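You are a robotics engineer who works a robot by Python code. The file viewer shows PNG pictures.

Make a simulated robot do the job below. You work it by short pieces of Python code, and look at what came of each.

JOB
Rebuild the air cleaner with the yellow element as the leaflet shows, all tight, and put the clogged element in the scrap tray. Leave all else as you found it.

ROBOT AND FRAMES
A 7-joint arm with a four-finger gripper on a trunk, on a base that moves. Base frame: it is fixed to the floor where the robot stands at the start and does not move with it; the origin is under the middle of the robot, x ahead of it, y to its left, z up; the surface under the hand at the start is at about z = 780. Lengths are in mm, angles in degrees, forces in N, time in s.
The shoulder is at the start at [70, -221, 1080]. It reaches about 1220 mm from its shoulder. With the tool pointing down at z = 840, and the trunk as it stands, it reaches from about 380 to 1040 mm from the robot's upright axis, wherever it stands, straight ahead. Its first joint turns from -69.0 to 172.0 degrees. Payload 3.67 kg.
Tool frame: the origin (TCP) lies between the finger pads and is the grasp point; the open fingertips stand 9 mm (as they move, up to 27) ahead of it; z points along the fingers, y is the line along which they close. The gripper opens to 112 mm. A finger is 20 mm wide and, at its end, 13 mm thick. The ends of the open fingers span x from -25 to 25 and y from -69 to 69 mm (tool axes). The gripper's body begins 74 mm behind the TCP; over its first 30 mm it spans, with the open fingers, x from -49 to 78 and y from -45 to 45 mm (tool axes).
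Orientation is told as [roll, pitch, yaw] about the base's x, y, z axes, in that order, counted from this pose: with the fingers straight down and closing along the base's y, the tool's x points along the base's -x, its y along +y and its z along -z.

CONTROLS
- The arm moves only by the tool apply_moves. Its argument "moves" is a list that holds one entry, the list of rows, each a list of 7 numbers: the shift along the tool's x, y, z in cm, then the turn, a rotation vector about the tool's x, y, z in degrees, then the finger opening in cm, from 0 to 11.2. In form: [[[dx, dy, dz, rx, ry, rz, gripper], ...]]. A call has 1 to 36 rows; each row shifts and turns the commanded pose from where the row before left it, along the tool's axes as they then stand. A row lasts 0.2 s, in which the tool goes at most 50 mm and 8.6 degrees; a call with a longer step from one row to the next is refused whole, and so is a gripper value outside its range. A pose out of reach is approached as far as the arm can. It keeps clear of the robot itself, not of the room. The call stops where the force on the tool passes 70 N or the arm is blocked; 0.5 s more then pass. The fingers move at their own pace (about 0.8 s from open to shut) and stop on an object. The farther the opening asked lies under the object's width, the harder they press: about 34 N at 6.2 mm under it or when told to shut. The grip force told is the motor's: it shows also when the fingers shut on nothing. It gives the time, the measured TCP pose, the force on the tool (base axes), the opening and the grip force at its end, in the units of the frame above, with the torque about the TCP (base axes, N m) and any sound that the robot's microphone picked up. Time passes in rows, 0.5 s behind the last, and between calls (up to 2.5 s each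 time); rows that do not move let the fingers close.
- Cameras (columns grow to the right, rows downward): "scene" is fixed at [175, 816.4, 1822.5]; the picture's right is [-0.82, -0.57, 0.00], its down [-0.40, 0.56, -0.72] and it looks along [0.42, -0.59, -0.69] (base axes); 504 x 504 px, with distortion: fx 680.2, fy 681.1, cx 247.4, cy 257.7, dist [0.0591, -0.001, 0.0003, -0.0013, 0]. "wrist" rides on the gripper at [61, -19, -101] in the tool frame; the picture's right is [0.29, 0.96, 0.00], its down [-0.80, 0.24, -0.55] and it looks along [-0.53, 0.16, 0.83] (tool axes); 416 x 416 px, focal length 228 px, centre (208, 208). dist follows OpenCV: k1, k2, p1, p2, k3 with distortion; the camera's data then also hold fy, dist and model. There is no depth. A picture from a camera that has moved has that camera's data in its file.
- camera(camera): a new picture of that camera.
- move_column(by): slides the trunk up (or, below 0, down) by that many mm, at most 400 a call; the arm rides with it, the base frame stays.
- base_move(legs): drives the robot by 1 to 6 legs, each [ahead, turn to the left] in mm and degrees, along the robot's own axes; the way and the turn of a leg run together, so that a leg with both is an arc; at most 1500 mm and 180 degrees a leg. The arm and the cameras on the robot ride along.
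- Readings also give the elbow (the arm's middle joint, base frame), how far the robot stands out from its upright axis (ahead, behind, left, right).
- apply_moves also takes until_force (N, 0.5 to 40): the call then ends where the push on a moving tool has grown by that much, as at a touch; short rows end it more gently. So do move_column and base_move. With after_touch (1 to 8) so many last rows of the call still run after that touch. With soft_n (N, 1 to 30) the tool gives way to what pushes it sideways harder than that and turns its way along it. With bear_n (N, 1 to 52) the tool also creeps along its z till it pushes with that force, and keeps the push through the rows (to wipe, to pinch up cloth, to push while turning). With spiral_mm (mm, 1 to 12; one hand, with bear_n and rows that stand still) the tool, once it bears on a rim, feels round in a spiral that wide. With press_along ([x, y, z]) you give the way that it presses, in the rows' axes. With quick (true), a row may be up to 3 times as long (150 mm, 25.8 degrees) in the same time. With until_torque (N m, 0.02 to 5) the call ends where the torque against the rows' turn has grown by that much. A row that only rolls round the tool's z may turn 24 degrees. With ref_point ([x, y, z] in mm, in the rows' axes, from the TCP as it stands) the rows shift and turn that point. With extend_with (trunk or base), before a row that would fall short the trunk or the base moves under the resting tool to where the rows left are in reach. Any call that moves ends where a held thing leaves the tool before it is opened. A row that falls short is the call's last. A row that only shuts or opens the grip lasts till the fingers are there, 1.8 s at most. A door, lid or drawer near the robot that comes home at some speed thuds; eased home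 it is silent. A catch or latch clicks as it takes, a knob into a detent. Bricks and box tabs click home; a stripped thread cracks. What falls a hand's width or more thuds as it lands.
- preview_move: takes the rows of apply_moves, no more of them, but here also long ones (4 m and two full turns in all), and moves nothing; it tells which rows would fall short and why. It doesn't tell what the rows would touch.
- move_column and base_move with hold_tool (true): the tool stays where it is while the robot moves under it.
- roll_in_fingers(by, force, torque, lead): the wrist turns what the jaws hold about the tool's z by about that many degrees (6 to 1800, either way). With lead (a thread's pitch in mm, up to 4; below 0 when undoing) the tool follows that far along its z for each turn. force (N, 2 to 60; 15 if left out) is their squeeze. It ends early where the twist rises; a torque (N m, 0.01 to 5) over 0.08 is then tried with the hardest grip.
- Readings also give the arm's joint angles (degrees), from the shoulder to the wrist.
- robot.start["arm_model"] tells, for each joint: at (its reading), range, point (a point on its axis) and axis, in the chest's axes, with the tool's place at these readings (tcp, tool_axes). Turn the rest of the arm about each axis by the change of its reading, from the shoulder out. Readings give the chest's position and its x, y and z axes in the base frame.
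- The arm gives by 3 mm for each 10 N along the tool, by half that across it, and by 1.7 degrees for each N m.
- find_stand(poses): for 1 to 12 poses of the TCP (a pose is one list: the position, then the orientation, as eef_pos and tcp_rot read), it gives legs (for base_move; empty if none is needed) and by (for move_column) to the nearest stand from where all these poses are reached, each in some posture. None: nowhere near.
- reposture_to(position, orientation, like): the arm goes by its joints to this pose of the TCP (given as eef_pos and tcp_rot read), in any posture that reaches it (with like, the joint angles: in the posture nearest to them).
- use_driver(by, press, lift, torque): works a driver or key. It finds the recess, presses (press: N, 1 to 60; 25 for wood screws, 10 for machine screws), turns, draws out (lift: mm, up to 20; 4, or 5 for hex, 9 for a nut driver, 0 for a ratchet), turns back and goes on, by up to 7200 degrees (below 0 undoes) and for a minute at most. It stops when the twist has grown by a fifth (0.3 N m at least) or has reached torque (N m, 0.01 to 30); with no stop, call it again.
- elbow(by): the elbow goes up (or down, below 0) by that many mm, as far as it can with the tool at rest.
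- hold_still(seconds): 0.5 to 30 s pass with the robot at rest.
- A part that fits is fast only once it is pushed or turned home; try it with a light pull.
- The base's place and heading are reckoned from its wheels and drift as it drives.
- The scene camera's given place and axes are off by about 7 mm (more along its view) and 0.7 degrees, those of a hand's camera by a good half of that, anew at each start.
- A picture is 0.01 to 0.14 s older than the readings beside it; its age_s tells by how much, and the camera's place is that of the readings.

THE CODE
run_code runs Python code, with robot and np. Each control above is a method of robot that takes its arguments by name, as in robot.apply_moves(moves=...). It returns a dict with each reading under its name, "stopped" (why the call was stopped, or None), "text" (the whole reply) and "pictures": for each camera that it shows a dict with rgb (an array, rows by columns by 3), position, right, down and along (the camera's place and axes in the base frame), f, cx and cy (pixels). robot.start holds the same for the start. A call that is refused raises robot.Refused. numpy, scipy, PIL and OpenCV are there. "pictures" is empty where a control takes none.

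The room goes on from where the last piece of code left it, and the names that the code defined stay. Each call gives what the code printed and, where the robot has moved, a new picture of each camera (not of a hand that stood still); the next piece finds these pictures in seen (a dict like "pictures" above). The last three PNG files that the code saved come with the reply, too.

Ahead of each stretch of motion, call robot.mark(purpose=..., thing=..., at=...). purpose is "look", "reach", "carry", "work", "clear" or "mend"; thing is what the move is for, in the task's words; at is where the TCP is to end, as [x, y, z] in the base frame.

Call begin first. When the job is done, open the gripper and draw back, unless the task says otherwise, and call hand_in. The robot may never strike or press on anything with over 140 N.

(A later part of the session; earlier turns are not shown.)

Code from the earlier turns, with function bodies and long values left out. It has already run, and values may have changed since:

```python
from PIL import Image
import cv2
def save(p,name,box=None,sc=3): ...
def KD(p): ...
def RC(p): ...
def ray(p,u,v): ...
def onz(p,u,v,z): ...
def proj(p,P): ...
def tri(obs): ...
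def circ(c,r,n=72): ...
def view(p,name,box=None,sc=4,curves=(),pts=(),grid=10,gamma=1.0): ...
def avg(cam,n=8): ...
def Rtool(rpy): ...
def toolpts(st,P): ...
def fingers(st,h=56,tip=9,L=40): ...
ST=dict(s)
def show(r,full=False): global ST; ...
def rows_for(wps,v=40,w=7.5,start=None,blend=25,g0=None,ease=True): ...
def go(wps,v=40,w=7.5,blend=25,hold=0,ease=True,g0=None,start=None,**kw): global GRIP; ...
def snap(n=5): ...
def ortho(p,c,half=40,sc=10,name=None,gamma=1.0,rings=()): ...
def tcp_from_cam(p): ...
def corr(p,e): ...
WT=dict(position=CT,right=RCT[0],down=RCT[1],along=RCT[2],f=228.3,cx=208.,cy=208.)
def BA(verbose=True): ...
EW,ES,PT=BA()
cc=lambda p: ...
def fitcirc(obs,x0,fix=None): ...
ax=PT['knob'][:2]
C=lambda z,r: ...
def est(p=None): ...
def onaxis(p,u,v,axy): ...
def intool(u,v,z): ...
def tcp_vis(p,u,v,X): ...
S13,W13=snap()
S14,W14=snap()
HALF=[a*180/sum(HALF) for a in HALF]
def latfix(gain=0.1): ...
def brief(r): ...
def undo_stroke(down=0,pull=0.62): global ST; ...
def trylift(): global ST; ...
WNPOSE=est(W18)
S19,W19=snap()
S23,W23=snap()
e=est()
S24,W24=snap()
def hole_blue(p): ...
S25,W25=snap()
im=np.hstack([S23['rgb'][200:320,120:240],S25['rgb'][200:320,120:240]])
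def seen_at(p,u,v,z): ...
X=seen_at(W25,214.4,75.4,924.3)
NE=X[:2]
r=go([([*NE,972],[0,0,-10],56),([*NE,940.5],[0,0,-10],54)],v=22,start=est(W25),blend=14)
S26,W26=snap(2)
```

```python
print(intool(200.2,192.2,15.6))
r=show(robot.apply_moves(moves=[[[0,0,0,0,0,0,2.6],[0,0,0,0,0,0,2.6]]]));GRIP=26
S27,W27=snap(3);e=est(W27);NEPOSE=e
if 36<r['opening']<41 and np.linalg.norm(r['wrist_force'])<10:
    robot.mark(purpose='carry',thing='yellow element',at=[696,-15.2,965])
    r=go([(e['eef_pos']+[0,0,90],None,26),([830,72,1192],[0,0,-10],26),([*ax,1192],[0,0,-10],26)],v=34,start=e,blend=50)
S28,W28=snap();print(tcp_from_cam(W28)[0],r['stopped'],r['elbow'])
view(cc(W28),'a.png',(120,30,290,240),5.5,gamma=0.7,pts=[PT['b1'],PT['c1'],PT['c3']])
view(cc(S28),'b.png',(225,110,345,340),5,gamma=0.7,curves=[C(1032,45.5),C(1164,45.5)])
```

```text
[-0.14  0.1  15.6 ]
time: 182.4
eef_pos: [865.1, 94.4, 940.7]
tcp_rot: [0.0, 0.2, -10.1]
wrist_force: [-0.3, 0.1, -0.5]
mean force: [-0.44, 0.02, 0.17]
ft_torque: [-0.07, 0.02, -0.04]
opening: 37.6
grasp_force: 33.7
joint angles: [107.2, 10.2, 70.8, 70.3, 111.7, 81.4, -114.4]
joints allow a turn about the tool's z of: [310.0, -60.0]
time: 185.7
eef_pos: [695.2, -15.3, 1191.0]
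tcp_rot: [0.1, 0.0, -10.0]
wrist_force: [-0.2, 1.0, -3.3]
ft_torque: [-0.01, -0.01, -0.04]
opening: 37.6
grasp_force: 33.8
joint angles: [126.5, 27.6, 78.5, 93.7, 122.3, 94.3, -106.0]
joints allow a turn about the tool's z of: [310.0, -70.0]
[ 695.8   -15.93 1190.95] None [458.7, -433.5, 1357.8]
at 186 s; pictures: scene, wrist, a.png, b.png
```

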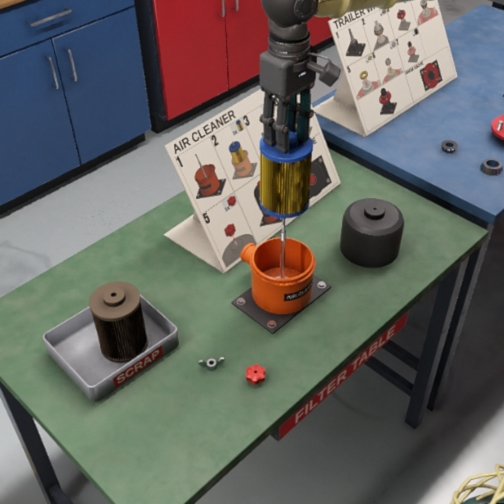

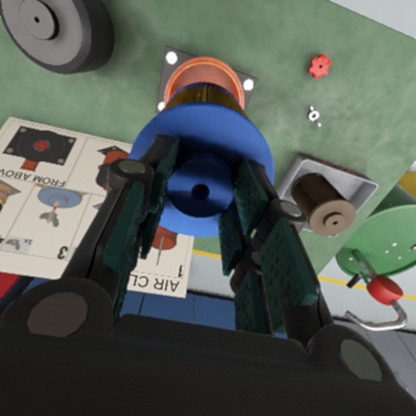

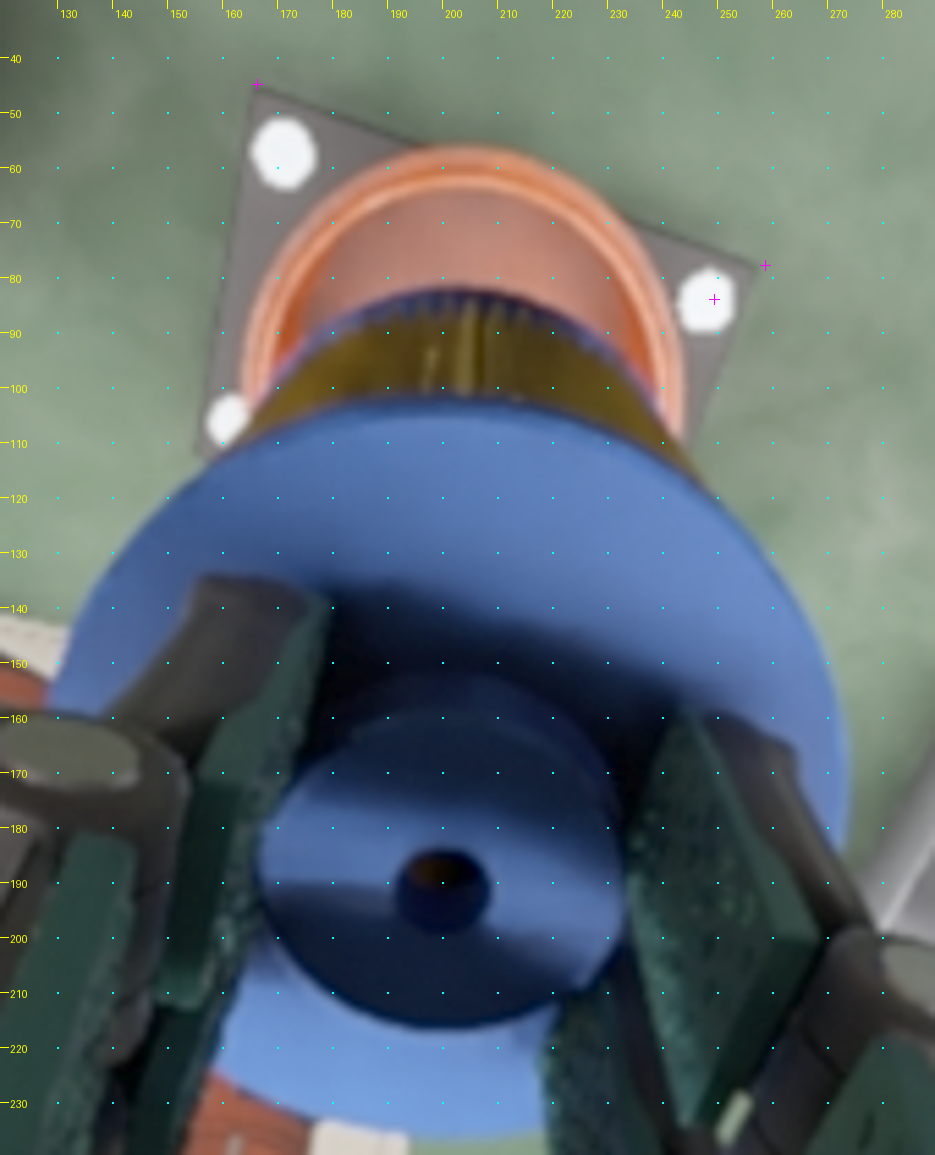

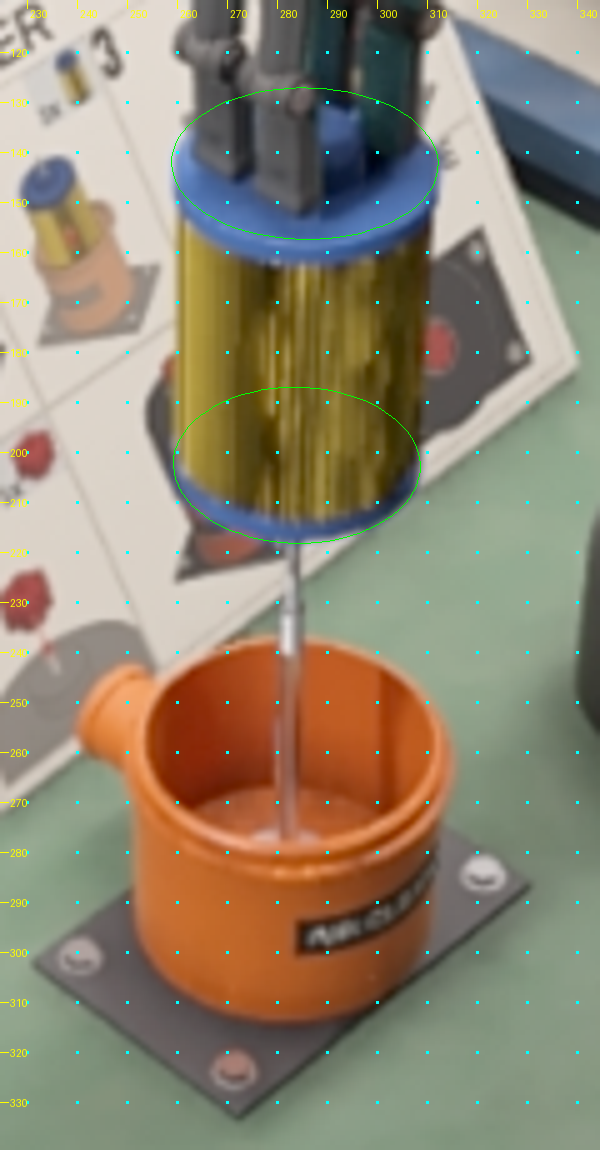

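```python
e=est(W28);print(e)
r=go([([*ax,1056],[0,0,-10],26)],v=18,start=e)
S29,W29=snap();print(tcp_from_cam(W29)[0],r['stopped'],est(W29))
view(cc(W29),'a.png',(120,20,290,230),5.5,gamma=0.7,pts=[PT['b1'],PT['c1'],PT['c3']])
view(cc(W19),'b.png',(120,20,290,230),5.5,gamma=0.7,pts=[PT['b1'],PT['c1'],PT['c3']])
```

```text
{'eef_pos': array([ 695.5 ,  -15.61, 1190.97]), 'tcp_rot': array([  0.03,  -0.03, -10.07])}
time: 188.1
eef_pos: [696.6, -16.1, 1056.7]
tcp_rot: [0.1, 0.0, -10.0]
wrist_force: [-0.5, -0.1, -2.9]
ft_torque: [0.03, -0.02, 0.05]
opening: 37.6
grasp_force: 33.8
joint angles: [120.0, 29.4, 74.1, 101.6, 115.4, 84.8, -102.5]
joints allow a turn about the tool's z of: [310.0, -70.0]
[ 695.56  -15.84 1056.13] None {'eef_pos': array([ 696.08,  -15.97, 1056.42]), 'tcp_rot': array([  0.05,  -0.02, -10.02])}
at 188 s; pictures: scene, wrist, a.png, b.png
```

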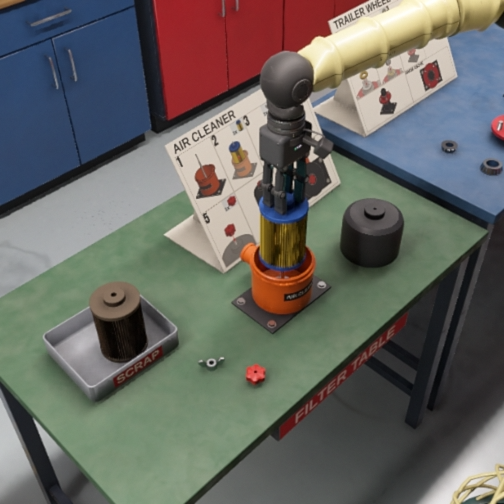

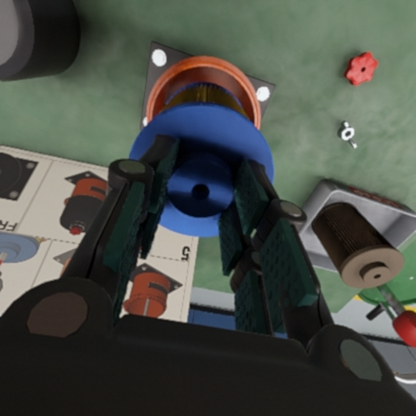

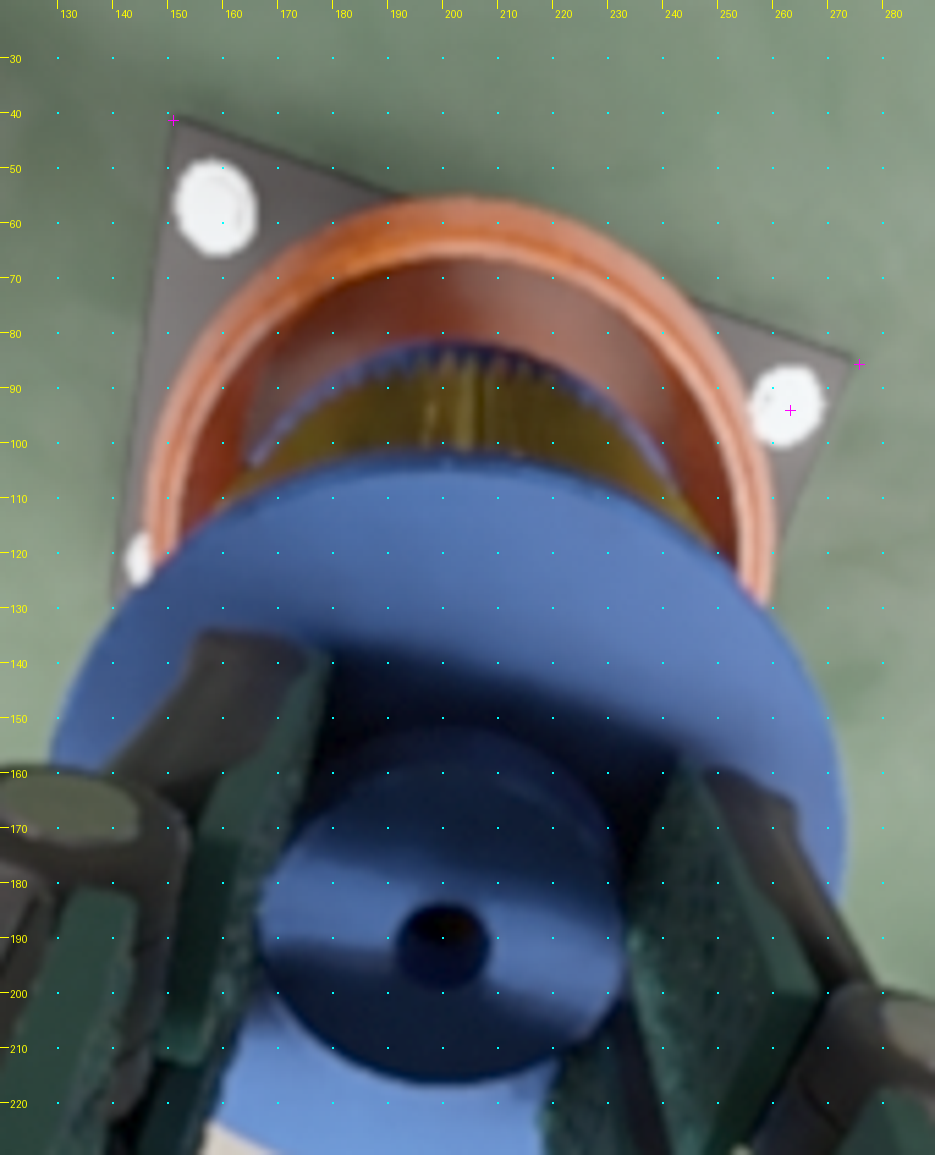

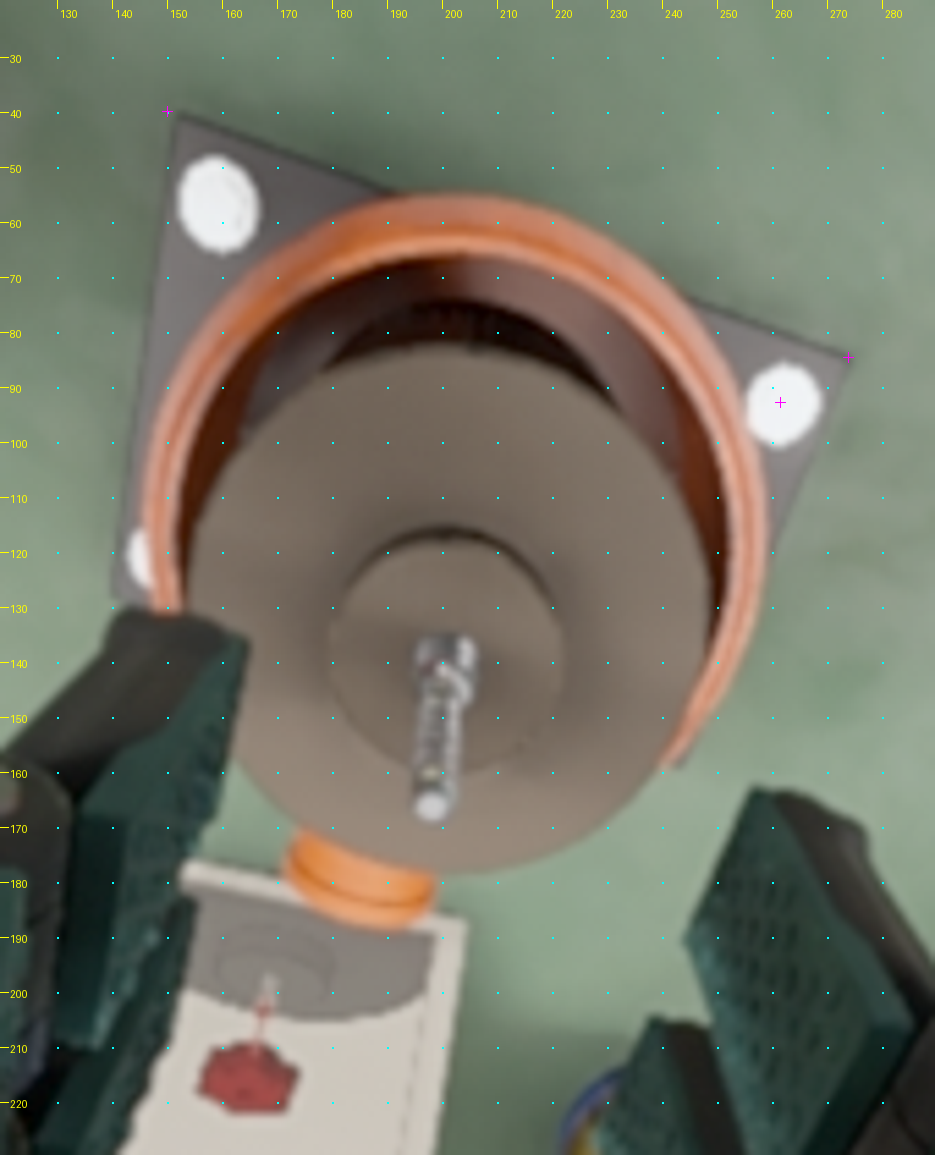

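```python
e=est(W29)
r=go([([696.1,-15.3,1050],[0,0,-10],26),([696.1,-15.3,958],[0,0,-10],26)],v=4.8,start=e,until_force=9,blend=2)
S30,W30=snap();print(tcp_from_cam(W30)[0],r['stopped'],est(W30))
view(cc(W30),'a.png',(120,100,300,300),5,gamma=0.7,curves=[C(948.5,20)],pts=[[*ax,1010]])
view(cc(S30),'b.png',(235,170,335,320),7,gamma=0.7)
```

```text
time: 193.1
eef_pos: [697.7, -15.8, 965.6]
tcp_rot: [0.0, 0.2, -10.0]
wrist_force: [-3.2, -1.9, -1.1]
ft_torque: [-0.03, 0.12, -0.01]
opening: 37.6
grasp_force: 34.2
joint angles: [115.3, 29.4, 70.6, 104.6, 110.1, 78.9, -100.5]
joints allow a turn about the tool's z of: [310.0, -70.0]
stopped in row 23: the force on the tool changed by as much as was asked; the commanded pose now lies on the row's line, as far along as the tool got
[695.93 -15.18 967.28] stopped in row 23: the force on the tool changed by as much as was asked; the commanded pose now lies on the row's line, as far along as the tool got {'eef_pos': array([696.82, -15.49, 966.44]), 'tcp_rot': array([ -0.02,   0.14, -10.01])}
at 193 s; pictures: scene, wrist, a.png, b.png
```

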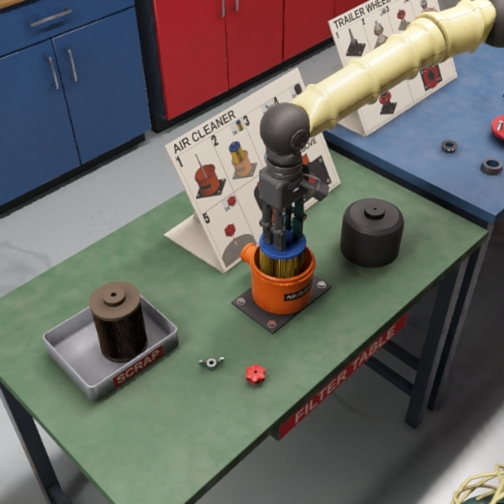

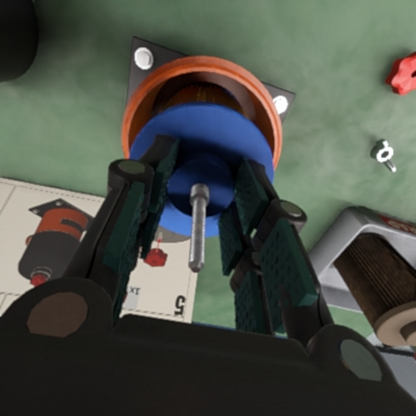

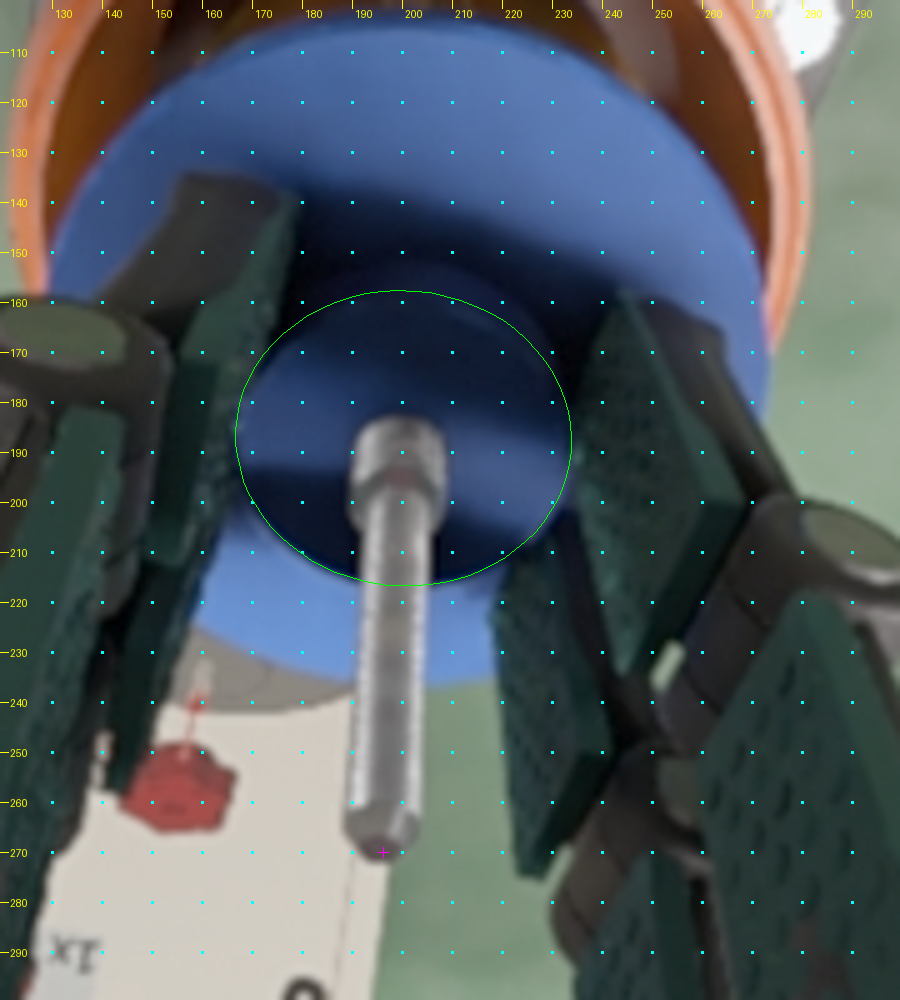

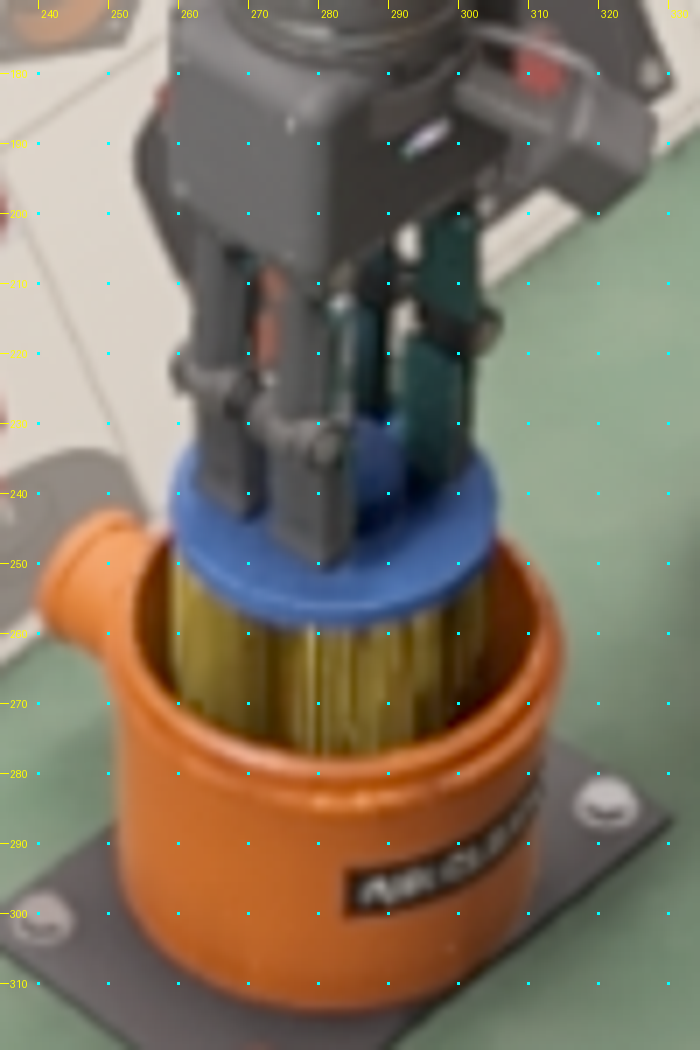

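```python
robot.mark(purpose='clear',thing='yellow element',at=[696,-15,1060])
r=show(robot.apply_moves(moves=[[[0,0,0,0,0,0,5.4]]]));GRIP=54
WN=WNPOSE['eef_pos'][:2]
print(WN,onz(cc(S30),210.9,362,793))
robot.mark(purpose='reach',thing='wing nut',at=[705,213.5,810.5])
e=est()
r=go([([*ax,1062],[0,0,-10],54),([*(WN+[0,-55]),1062],[0,0,25],40),([*WN,995],[0,0,44],36),([*WN,850],[0,0,44],36)],v=42,start=e,blend=18)
S31,W31=snap(3);print(tcp_from_cam(W31)[0],r['stopped'],est(W31))
view(cc(W31),'a.png',(140,100,270,230),7,gamma=0.7,pts=[[*WN,793]])
im=np.hstack([S19['rgb'][200:300,240:325],S31['rgb'][200:300,240:325],S30['rgb'][200:300,240:325]]);Image.fromarray(im).resize((255*5,500),Image.BICUBIC).save('b.png')
```

```text
time: 194.2
eef_pos: [697.8, -15.9, 965.4]
tcp_rot: [0.1, 0.1, -10.0]
wrist_force: [-0.4, 0.2, 0.3]
mean force: [-0.59, -0.04, -0.68]
ft_torque: [0.06, 0.01, 0.02]
opening: 54.0
grasp_force: 0.1
joint angles: [115.3, 29.4, 70.6, 104.7, 110.0, 78.8, -100.5]
joints allow a turn about the tool's z of: [310.0, -70.0]
[705.23 213.49] [706.54 213.98 793.  ]
time: 197.6
eef_pos: [705.7, 214.8, 851.7]
tcp_rot: [-0.3, -0.1, 44.1]
wrist_force: [-0.2, 0.0, -0.6]
ft_torque: [-0.01, 0.0, 0.0]
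opening: 35.4
grasp_force: 0.0
joint angles: [102.1, 5.6, 74.4, 88.0, 102.5, 76.5, -144.8]
joints allow a turn about the tool's z of: [340.0, -20.0]
[704.14 215.66 850.33] None {'eef_pos': array([704.92, 215.23, 851.02]), 'tcp_rot': array([-0.36, -0.08, 44.08])}
at 198 s; pictures: scene, wrist, a.png, b.png
```

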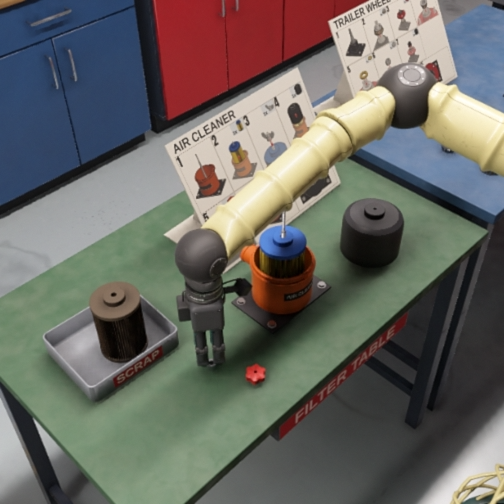

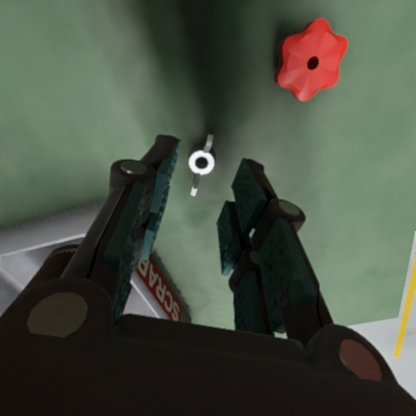

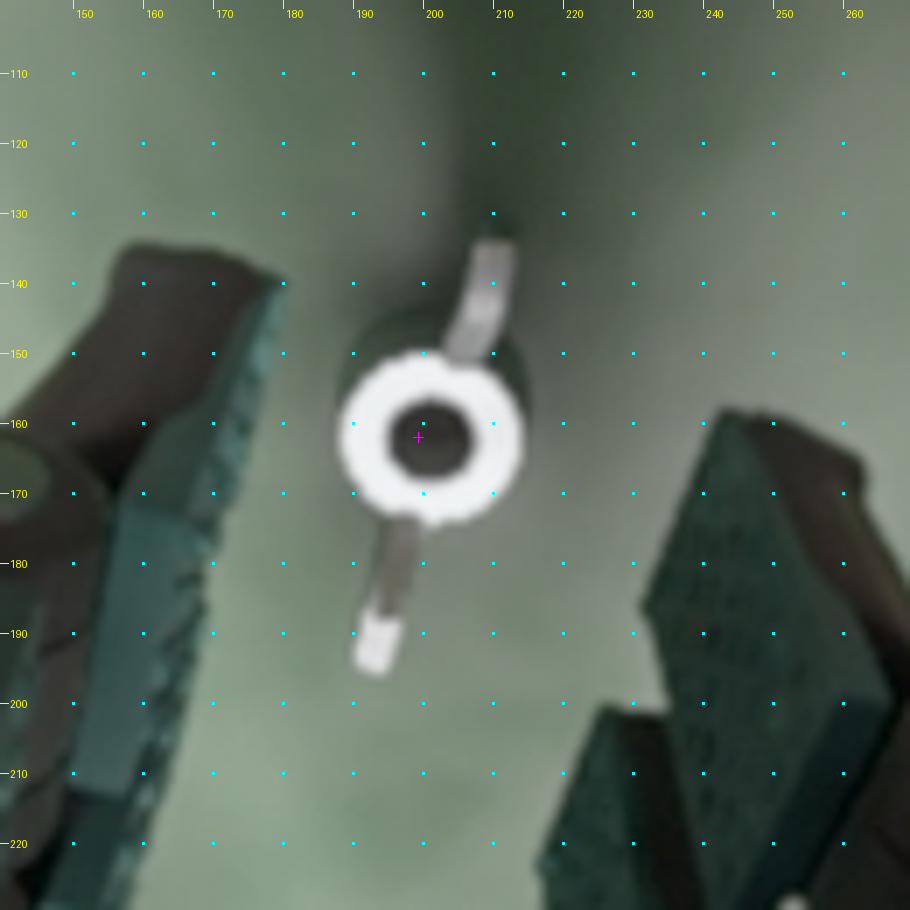

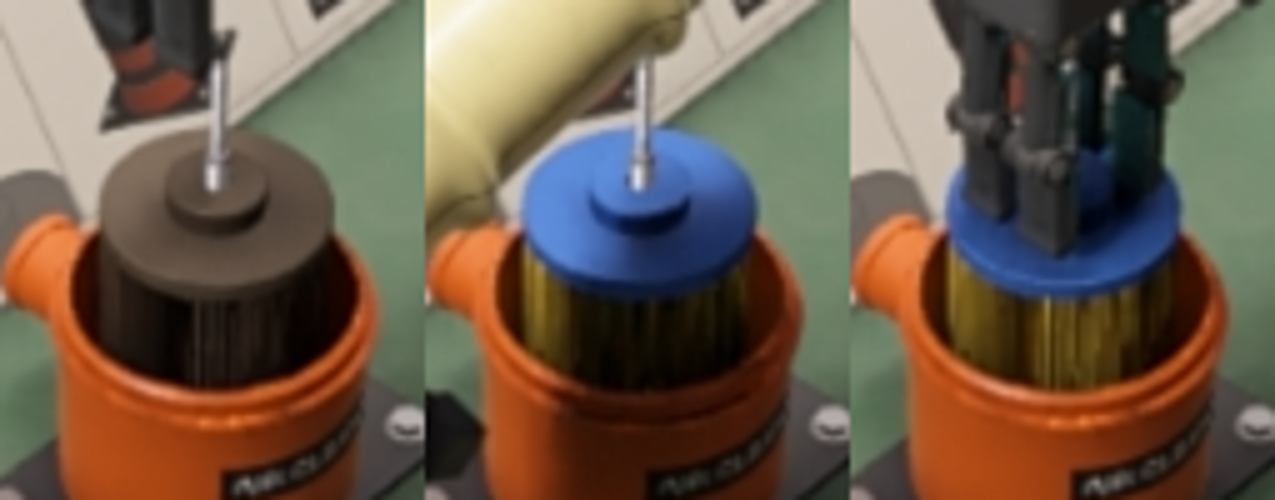

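```python
X=seen_at(W31,201.1,162.3,793.5);print(X)
r=go([([X[0],X[1],835],[0,0,44],34),([X[0],X[1],810.8],[0,0,44],30)],v=16,start=est(W31),blend=5)
r=show(robot.apply_moves(moves=[[[0,0,0,0,0,0,0.6],[0,0,0,0,0,0,0.6]]]));GRIP=6
S32,W32=snap(3);e=est(W32);print(e)
view(cc(W32),'b.png',(150,130,260,250),7,gamma=0.7)
if 14.5<r['opening']<18 and np.linalg.norm(r['wrist_force'])<10:
    robot.mark(purpose='carry',thing='wing nut',at=[696,-15.2,984])
    r=go([([X[0],X[1],995],[0,0,44],6),([X[0],X[1]-55,1062],[0,0,44],6),([*ax,1062],[0,0,44],6),([*ax,1050],[0,0,44],6)],v=40,start=e,blend=25)
S33,W33=snap();print(tcp_from_cam(W33)[0],r['stopped'],est(W33))
view(cc(W33),'a.png',(150,110,260,240),8,gamma=0.6,pts=[[*ax,1010],[*ax,949]],curves=[C(949,19.3)])
```

```text
[704.98 213.97 793.5 ]
time: 199.0
eef_pos: [704.9, 213.0, 810.1]
tcp_rot: [0.2, -0.2, 44.1]
wrist_force: [0.4, 0.3, 0.3]
ft_torque: [-0.02, -0.01, 0.03]
opening: 30.3
grasp_force: 0.1
joint angles: [99.7, 5.6, 72.8, 88.0, 100.6, 74.0, -144.6]
joints allow a turn about the tool's z of: [340.0, -20.0]
time: 200.1
eef_pos: [704.7, 213.4, 810.4]
tcp_rot: [0.2, -0.2, 44.1]
wrist_force: [0.5, -0.3, 0.7]
mean force: [-0.06, -0.17, 0.24]
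ft_torque: [-0.01, -0.01, 0.03]
opening: 15.9
grasp_force: 27.0
joint angles: [99.7, 5.6, 72.8, 88.0, 100.6, 74.0, -144.6]
joints allow a turn about the tool's z of: [340.0, -20.0]
{'eef_pos': array([704.38, 213.69, 810.62]), 'tcp_rot': array([ 0.2 , -0.23, 44.06])}
time: 204.0
eef_pos: [700.7, -15.9, 1050.4]
tcp_rot: [-0.1, 0.1, 44.0]
wrist_force: [0.1, -0.7, -0.2]
ft_torque: [0.0, -0.01, -0.01]
opening: 15.9
grasp_force: 27.5
joint angles: [113.9, 30.3, 81.2, 101.4, 110.8, 89.7, -154.6]
joints allow a turn about the tool's z of: [360.0, -20.0]
[ 699.03  -15.56 1050.1 ] None {'eef_pos': array([ 699.86,  -15.73, 1050.25]), 'tcp_rot': array([-0.13,  0.07, 44.  ])}
at 204 s; pictures: scene, wrist, b.png, a.png
```

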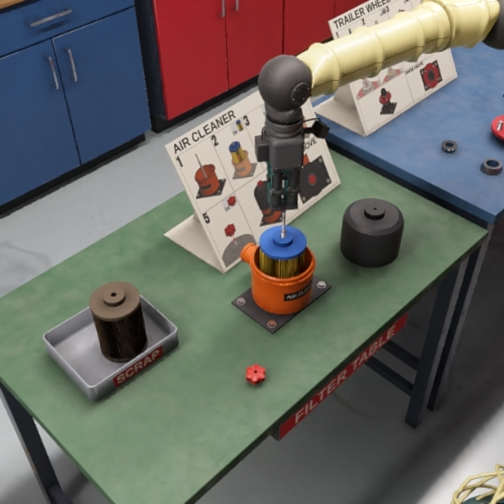

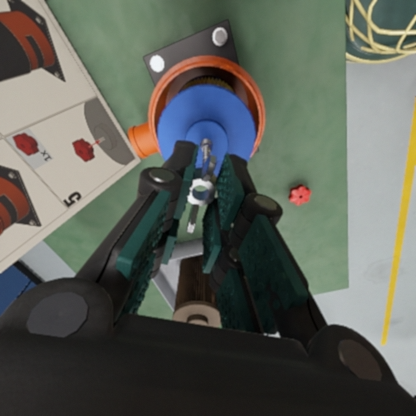

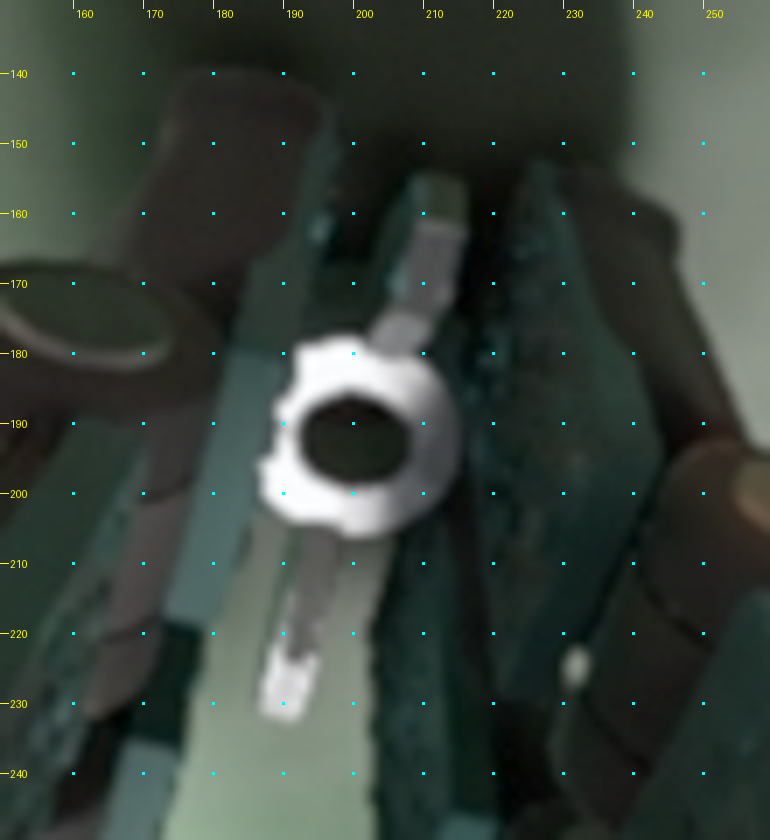

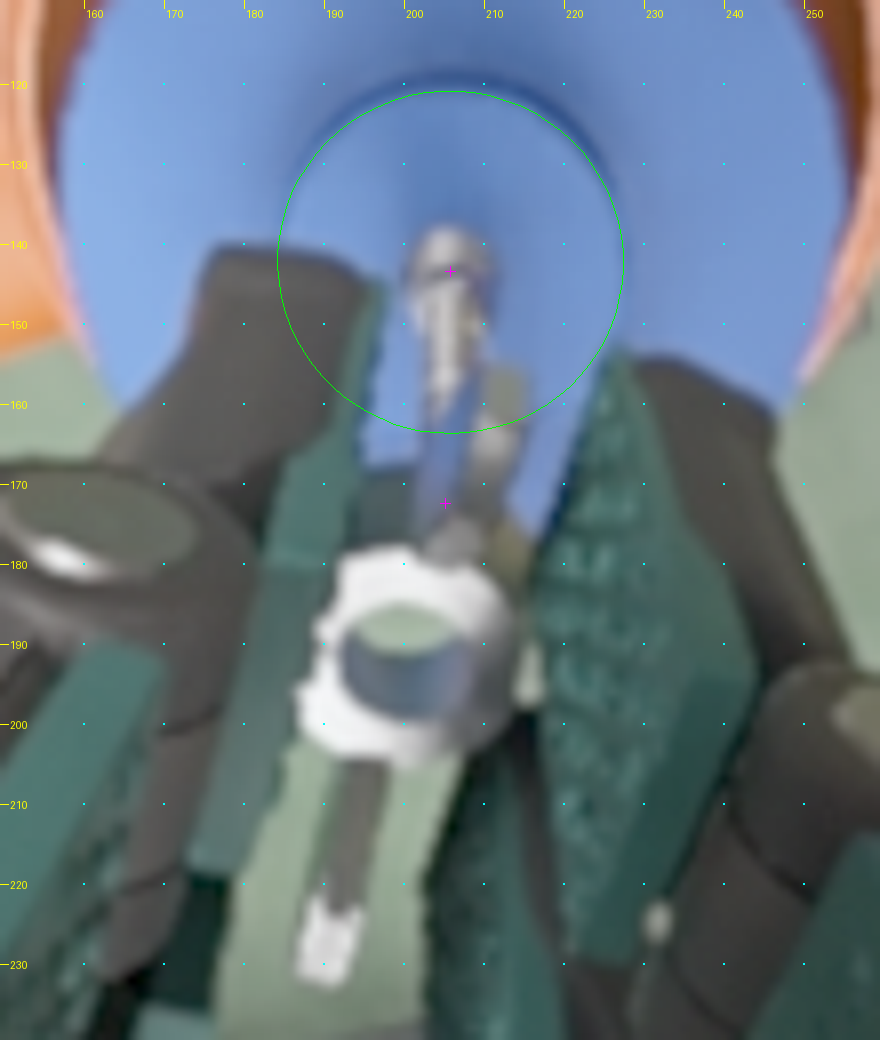

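```python
e=tcp_vis(W33,205.7,143.0,[*ax,949]);print(e)
R=Rtool(e['tcp_rot']);d=R.T@np.array([ax[0]-e['eef_pos'][0],ax[1]-e['eef_pos'][1],0])/10
rows=[[d[0]*.6,d[1]*.6,0.15,0,0,0,0.6],[d[0]*.4,d[1]*.4,0.3,0,0,0,0.6]]+[[0,0,0.35,0,0,0,0.6]]*3+[[0,0,0.5,0,0,0,0.6]]*9+[[0,0,0.25,0,0,0,0.6]]*5
rows=[[float(a) for a in q] for q in rows]
r=show(robot.apply_moves(moves=[rows],until_force=6))
S34,W34=snap();print(tcp_from_cam(W34)[0],r['stopped'],est(W34))
view(cc(W34),'a.png',(120,100,300,280),5,gamma=0.6,pts=[[*ax,1010]])
view(cc(S34),'b.png',(240,170,330,260),10,gamma=0.6)
```

```text
{'eef_pos': array([ 699.15,  -15.22, 1050.25]), 'tcp_rot': array([-0.13,  0.07, 44.  ])}
time: 208.3
eef_pos: [695.5, -15.3, 982.5]
tcp_rot: [-0.2, 0.1, 44.0]
wrist_force: [1.3, -1.2, 1.1]
ft_torque: [-0.02, -0.04, 0.03]
opening: 15.9
grasp_force: 27.3
joint angles: [110.6, 30.8, 78.5, 104.5, 106.8, 85.2, -152.8]
joints allow a turn about the tool's z of: [360.0, -20.0]
stopped in row 19: the force on the tool changed by as much as was asked; the commanded pose now lies on the row's line, as far along as the tool got
[695.42 -14.15 984.03] stopped in row 19: the force on the tool changed by as much as was asked; the commanded pose now lies on the row's line, as far along as the tool got {'eef_pos': array([695.46, -14.73, 983.26]), 'tcp_rot': array([-0.22,  0.09, 43.99])}
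at 208 s; pictures: scene, wrist, a.png, b.png
```

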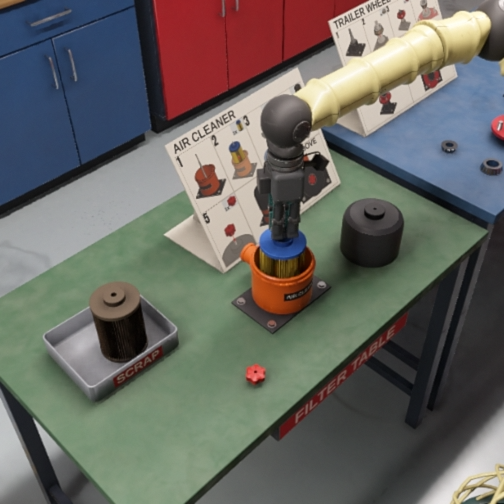

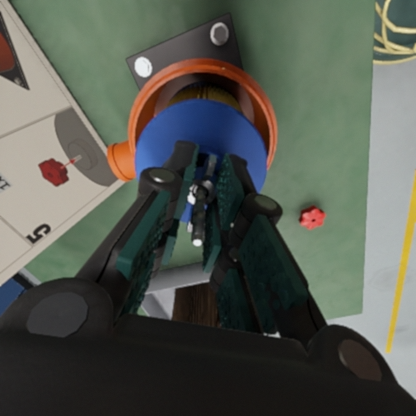

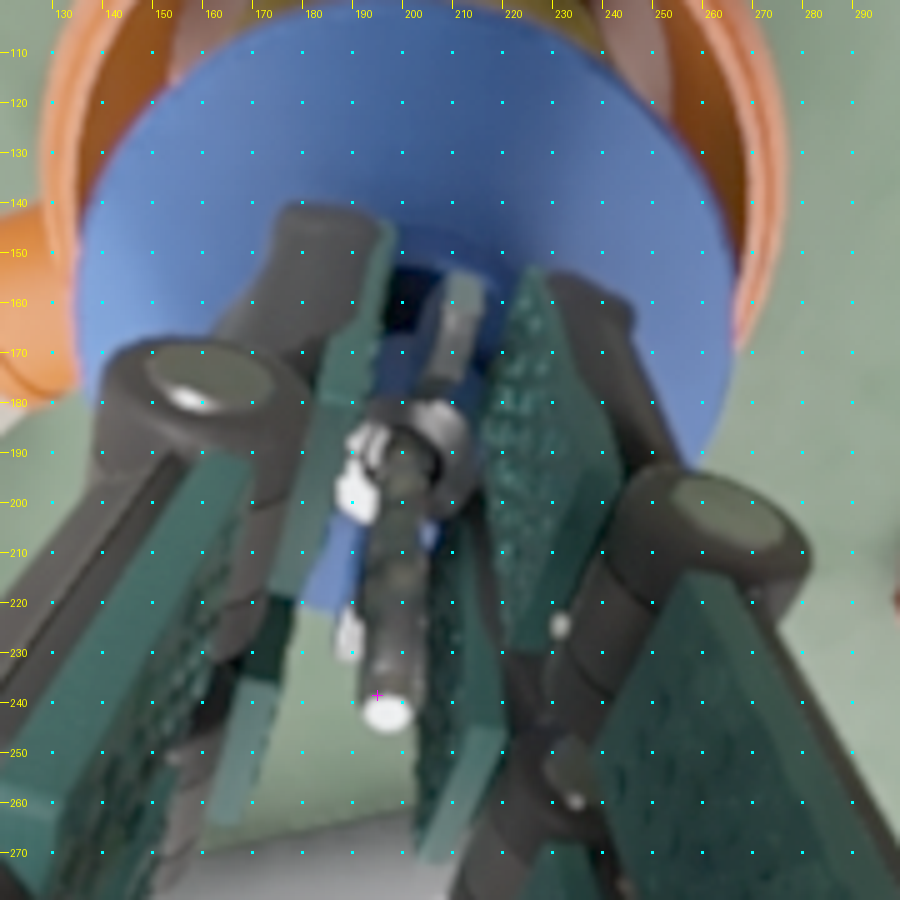

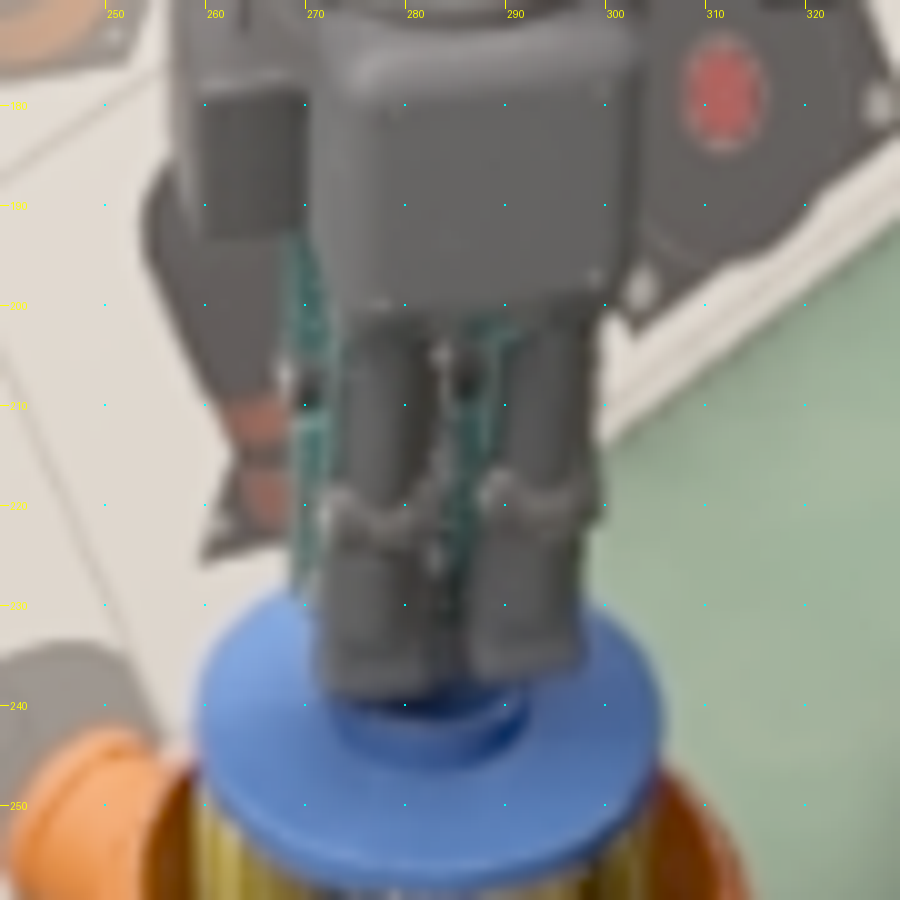

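```python
robot.mark(purpose='work',thing='wing nut',at=[696,-15.2,979])
def fwd(g,down,angles=HALF,tq=0.35):
    global ST
    rows=[[0,0,down/10 if i==0 else 0,0,0,a,g] for i,a in enumerate(angles)]
    r=robot.apply_moves(moves=[rows],until_torque=tq);ST=r;brief(r);return r
def back(g,op,up=0,total=180):
    global ST
    lx,ly=map(float,latfix(0.05))
    n=int(np.ceil((total-17)/24));an=[8.5]+[(total-17)/n]*n+[8.5]
    rows=[[0,0,0,0,0,0,op]]+[[lx,ly,-up/10,0,0,-a,op] if i==0 else [0,0,0,0,0,-a,op] for i,a in enumerate(an)]+[[0,0,0,0,0,0,g]]
    r=robot.apply_moves(moves=[rows]);ST=r;print('  back',end=' ');brief(r);return r
PICS=[]
r=fwd(0.6,1.2)
for i in range(3):
    if r['stopped']: break
    r=back(0.6,5.8,0.5);PICS.append(r['pictures']['wrist'])
    if r['stopped'] or abs(r['opening']-16)>1.5: break
    r=fwd(0.6,1.1)
S35,W35=snap();print(tcp_from_cam(W35)[0],r['stopped'],est(W35))
view(cc(W35),'a.png',(120,100,300,280),5,gamma=0.6,pts=[[*ax,1010]])
def strip(ps,name,box=(170,140,230,265),sc=5,gamma=0.6):
    im=np.hstack([p['rgb'][box[1]:box[3],box[0]:box[2]] for p in ps]);im=(255*(im/255.)**gamma).astype(np.uint8)
    Image.fromarray(im).resize((im.shape[1]*sc,im.shape[0]*sc),Image.BICUBIC).save(name)
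strip([W34]+PICS+[W35,W13],'b.png',sc=4)
```

```text
210.5 [696.5, -15.9, 981.3] [-0.1, 0.0, -136.0] [0.9, -2.5, 1.2] None [-0.05, -0.05, 0.08] 15.9 None []
  back 214.1 [696.4, -16.0, 981.8] [0.1, 0.1, 44.1] [2.2, -1.7, 1.0] None [-0.03, -0.03, -0.01] 15.9 None []
Traceback (most recent call last):
  File "code47", line 17, in <module>
    r=back(0.6,5.8,0.5);PICS.append(r['pictures']['wrist'])
                                    ~~~~~~~~~~~~~^^^^^^^^^
KeyError: 'wrist'
at 214 s; pictures: scene, wrist
```

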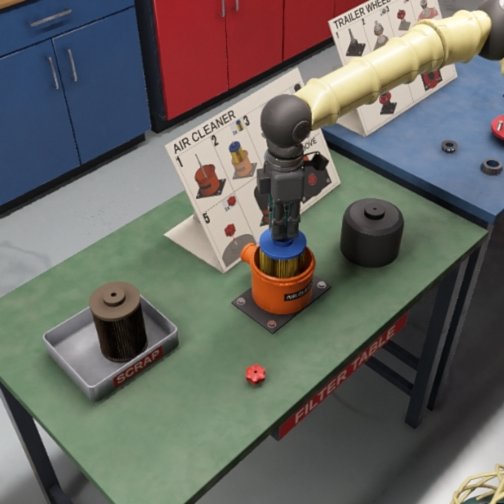

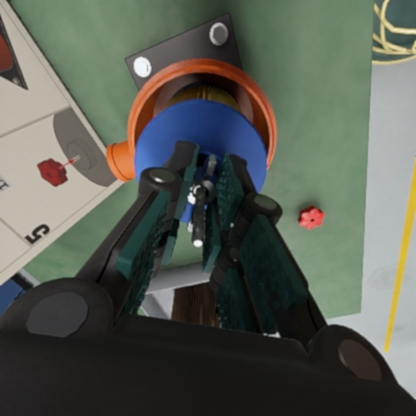

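```python
wp_=lambda:robot.camera(camera='wrist')['pictures']['wrist']
def strip(ps,name,box=(170,140,230,265),sc=5,gamma=0.6):
    im=np.hstack([p['rgb'][box[1]:box[3],box[0]:box[2]] for p in ps]);im=(255*(im/255.)**gamma).astype(np.uint8)
    Image.fromarray(im).resize((im.shape[1]*sc,im.shape[0]*sc),Image.BICUBIC).save(name)
PICS=[wp_()];NT=1
for i in range(3):
    r=fwd(0.6,1.1);NT+=1
    if r['stopped']: break
    r=back(0.6,5.8,0.5);PICS.append(wp_())
    if r['stopped'] or abs(r['opening']-16)>1.5: break
S35,W35=snap();print(NT,tcp_from_cam(W35)[0],r['stopped'],est(W35))
view(cc(W35),'a.png',(120,100,300,280),5,gamma=0.6,pts=[[*ax,1010]])
strip([W34]+PICS+[W14],'b.png',sc=4)
```

```text
216.5 [696.5, -15.8, 981.1] [0.1, 0.0, -136.3] [5.3, -1.3, 1.0] None [-0.01, -0.06, 0.04] 15.9 None []
  back 220.9 [695.8, -16.1, 981.4] [0.2, 0.1, 44.0] [1.9, -1.8, -1.1] None [-0.06, -0.04, -0.03] 16.4 None []
223.2 [696.1, -15.9, 978.9] [0.0, -0.3, -136.1] [1.5, -2.6, 0.8] None [-0.03, -0.03, 0.03] 16.3 None []
  back 226.8 [696.1, -16.0, 979.4] [0.1, 0.3, 44.2] [-0.1, 0.9, 0.6] None [-0.02, -0.01, 0.02] 16.3 None []
229.1 [696.2, -15.9, 978.7] [-0.1, 0.0, -136.0] [5.7, 1.1, 0.0] None [-0.01, -0.07, 0.02] 16.3 None []
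  back 233.7 [695.8, -16.0, 978.9] [0.3, 0.2, 44.3] [-1.8, 1.4, 0.2] None [0.02, 0.04, -0.01] 16.3 None []
4 [696.53 -15.42 978.88] None {'eef_pos': array([696.16, -15.71, 978.89]), 'tcp_rot': array([ 0.29,  0.15, 44.3 ])}
at 234 s; pictures: scene, wrist, a.png, b.png
```

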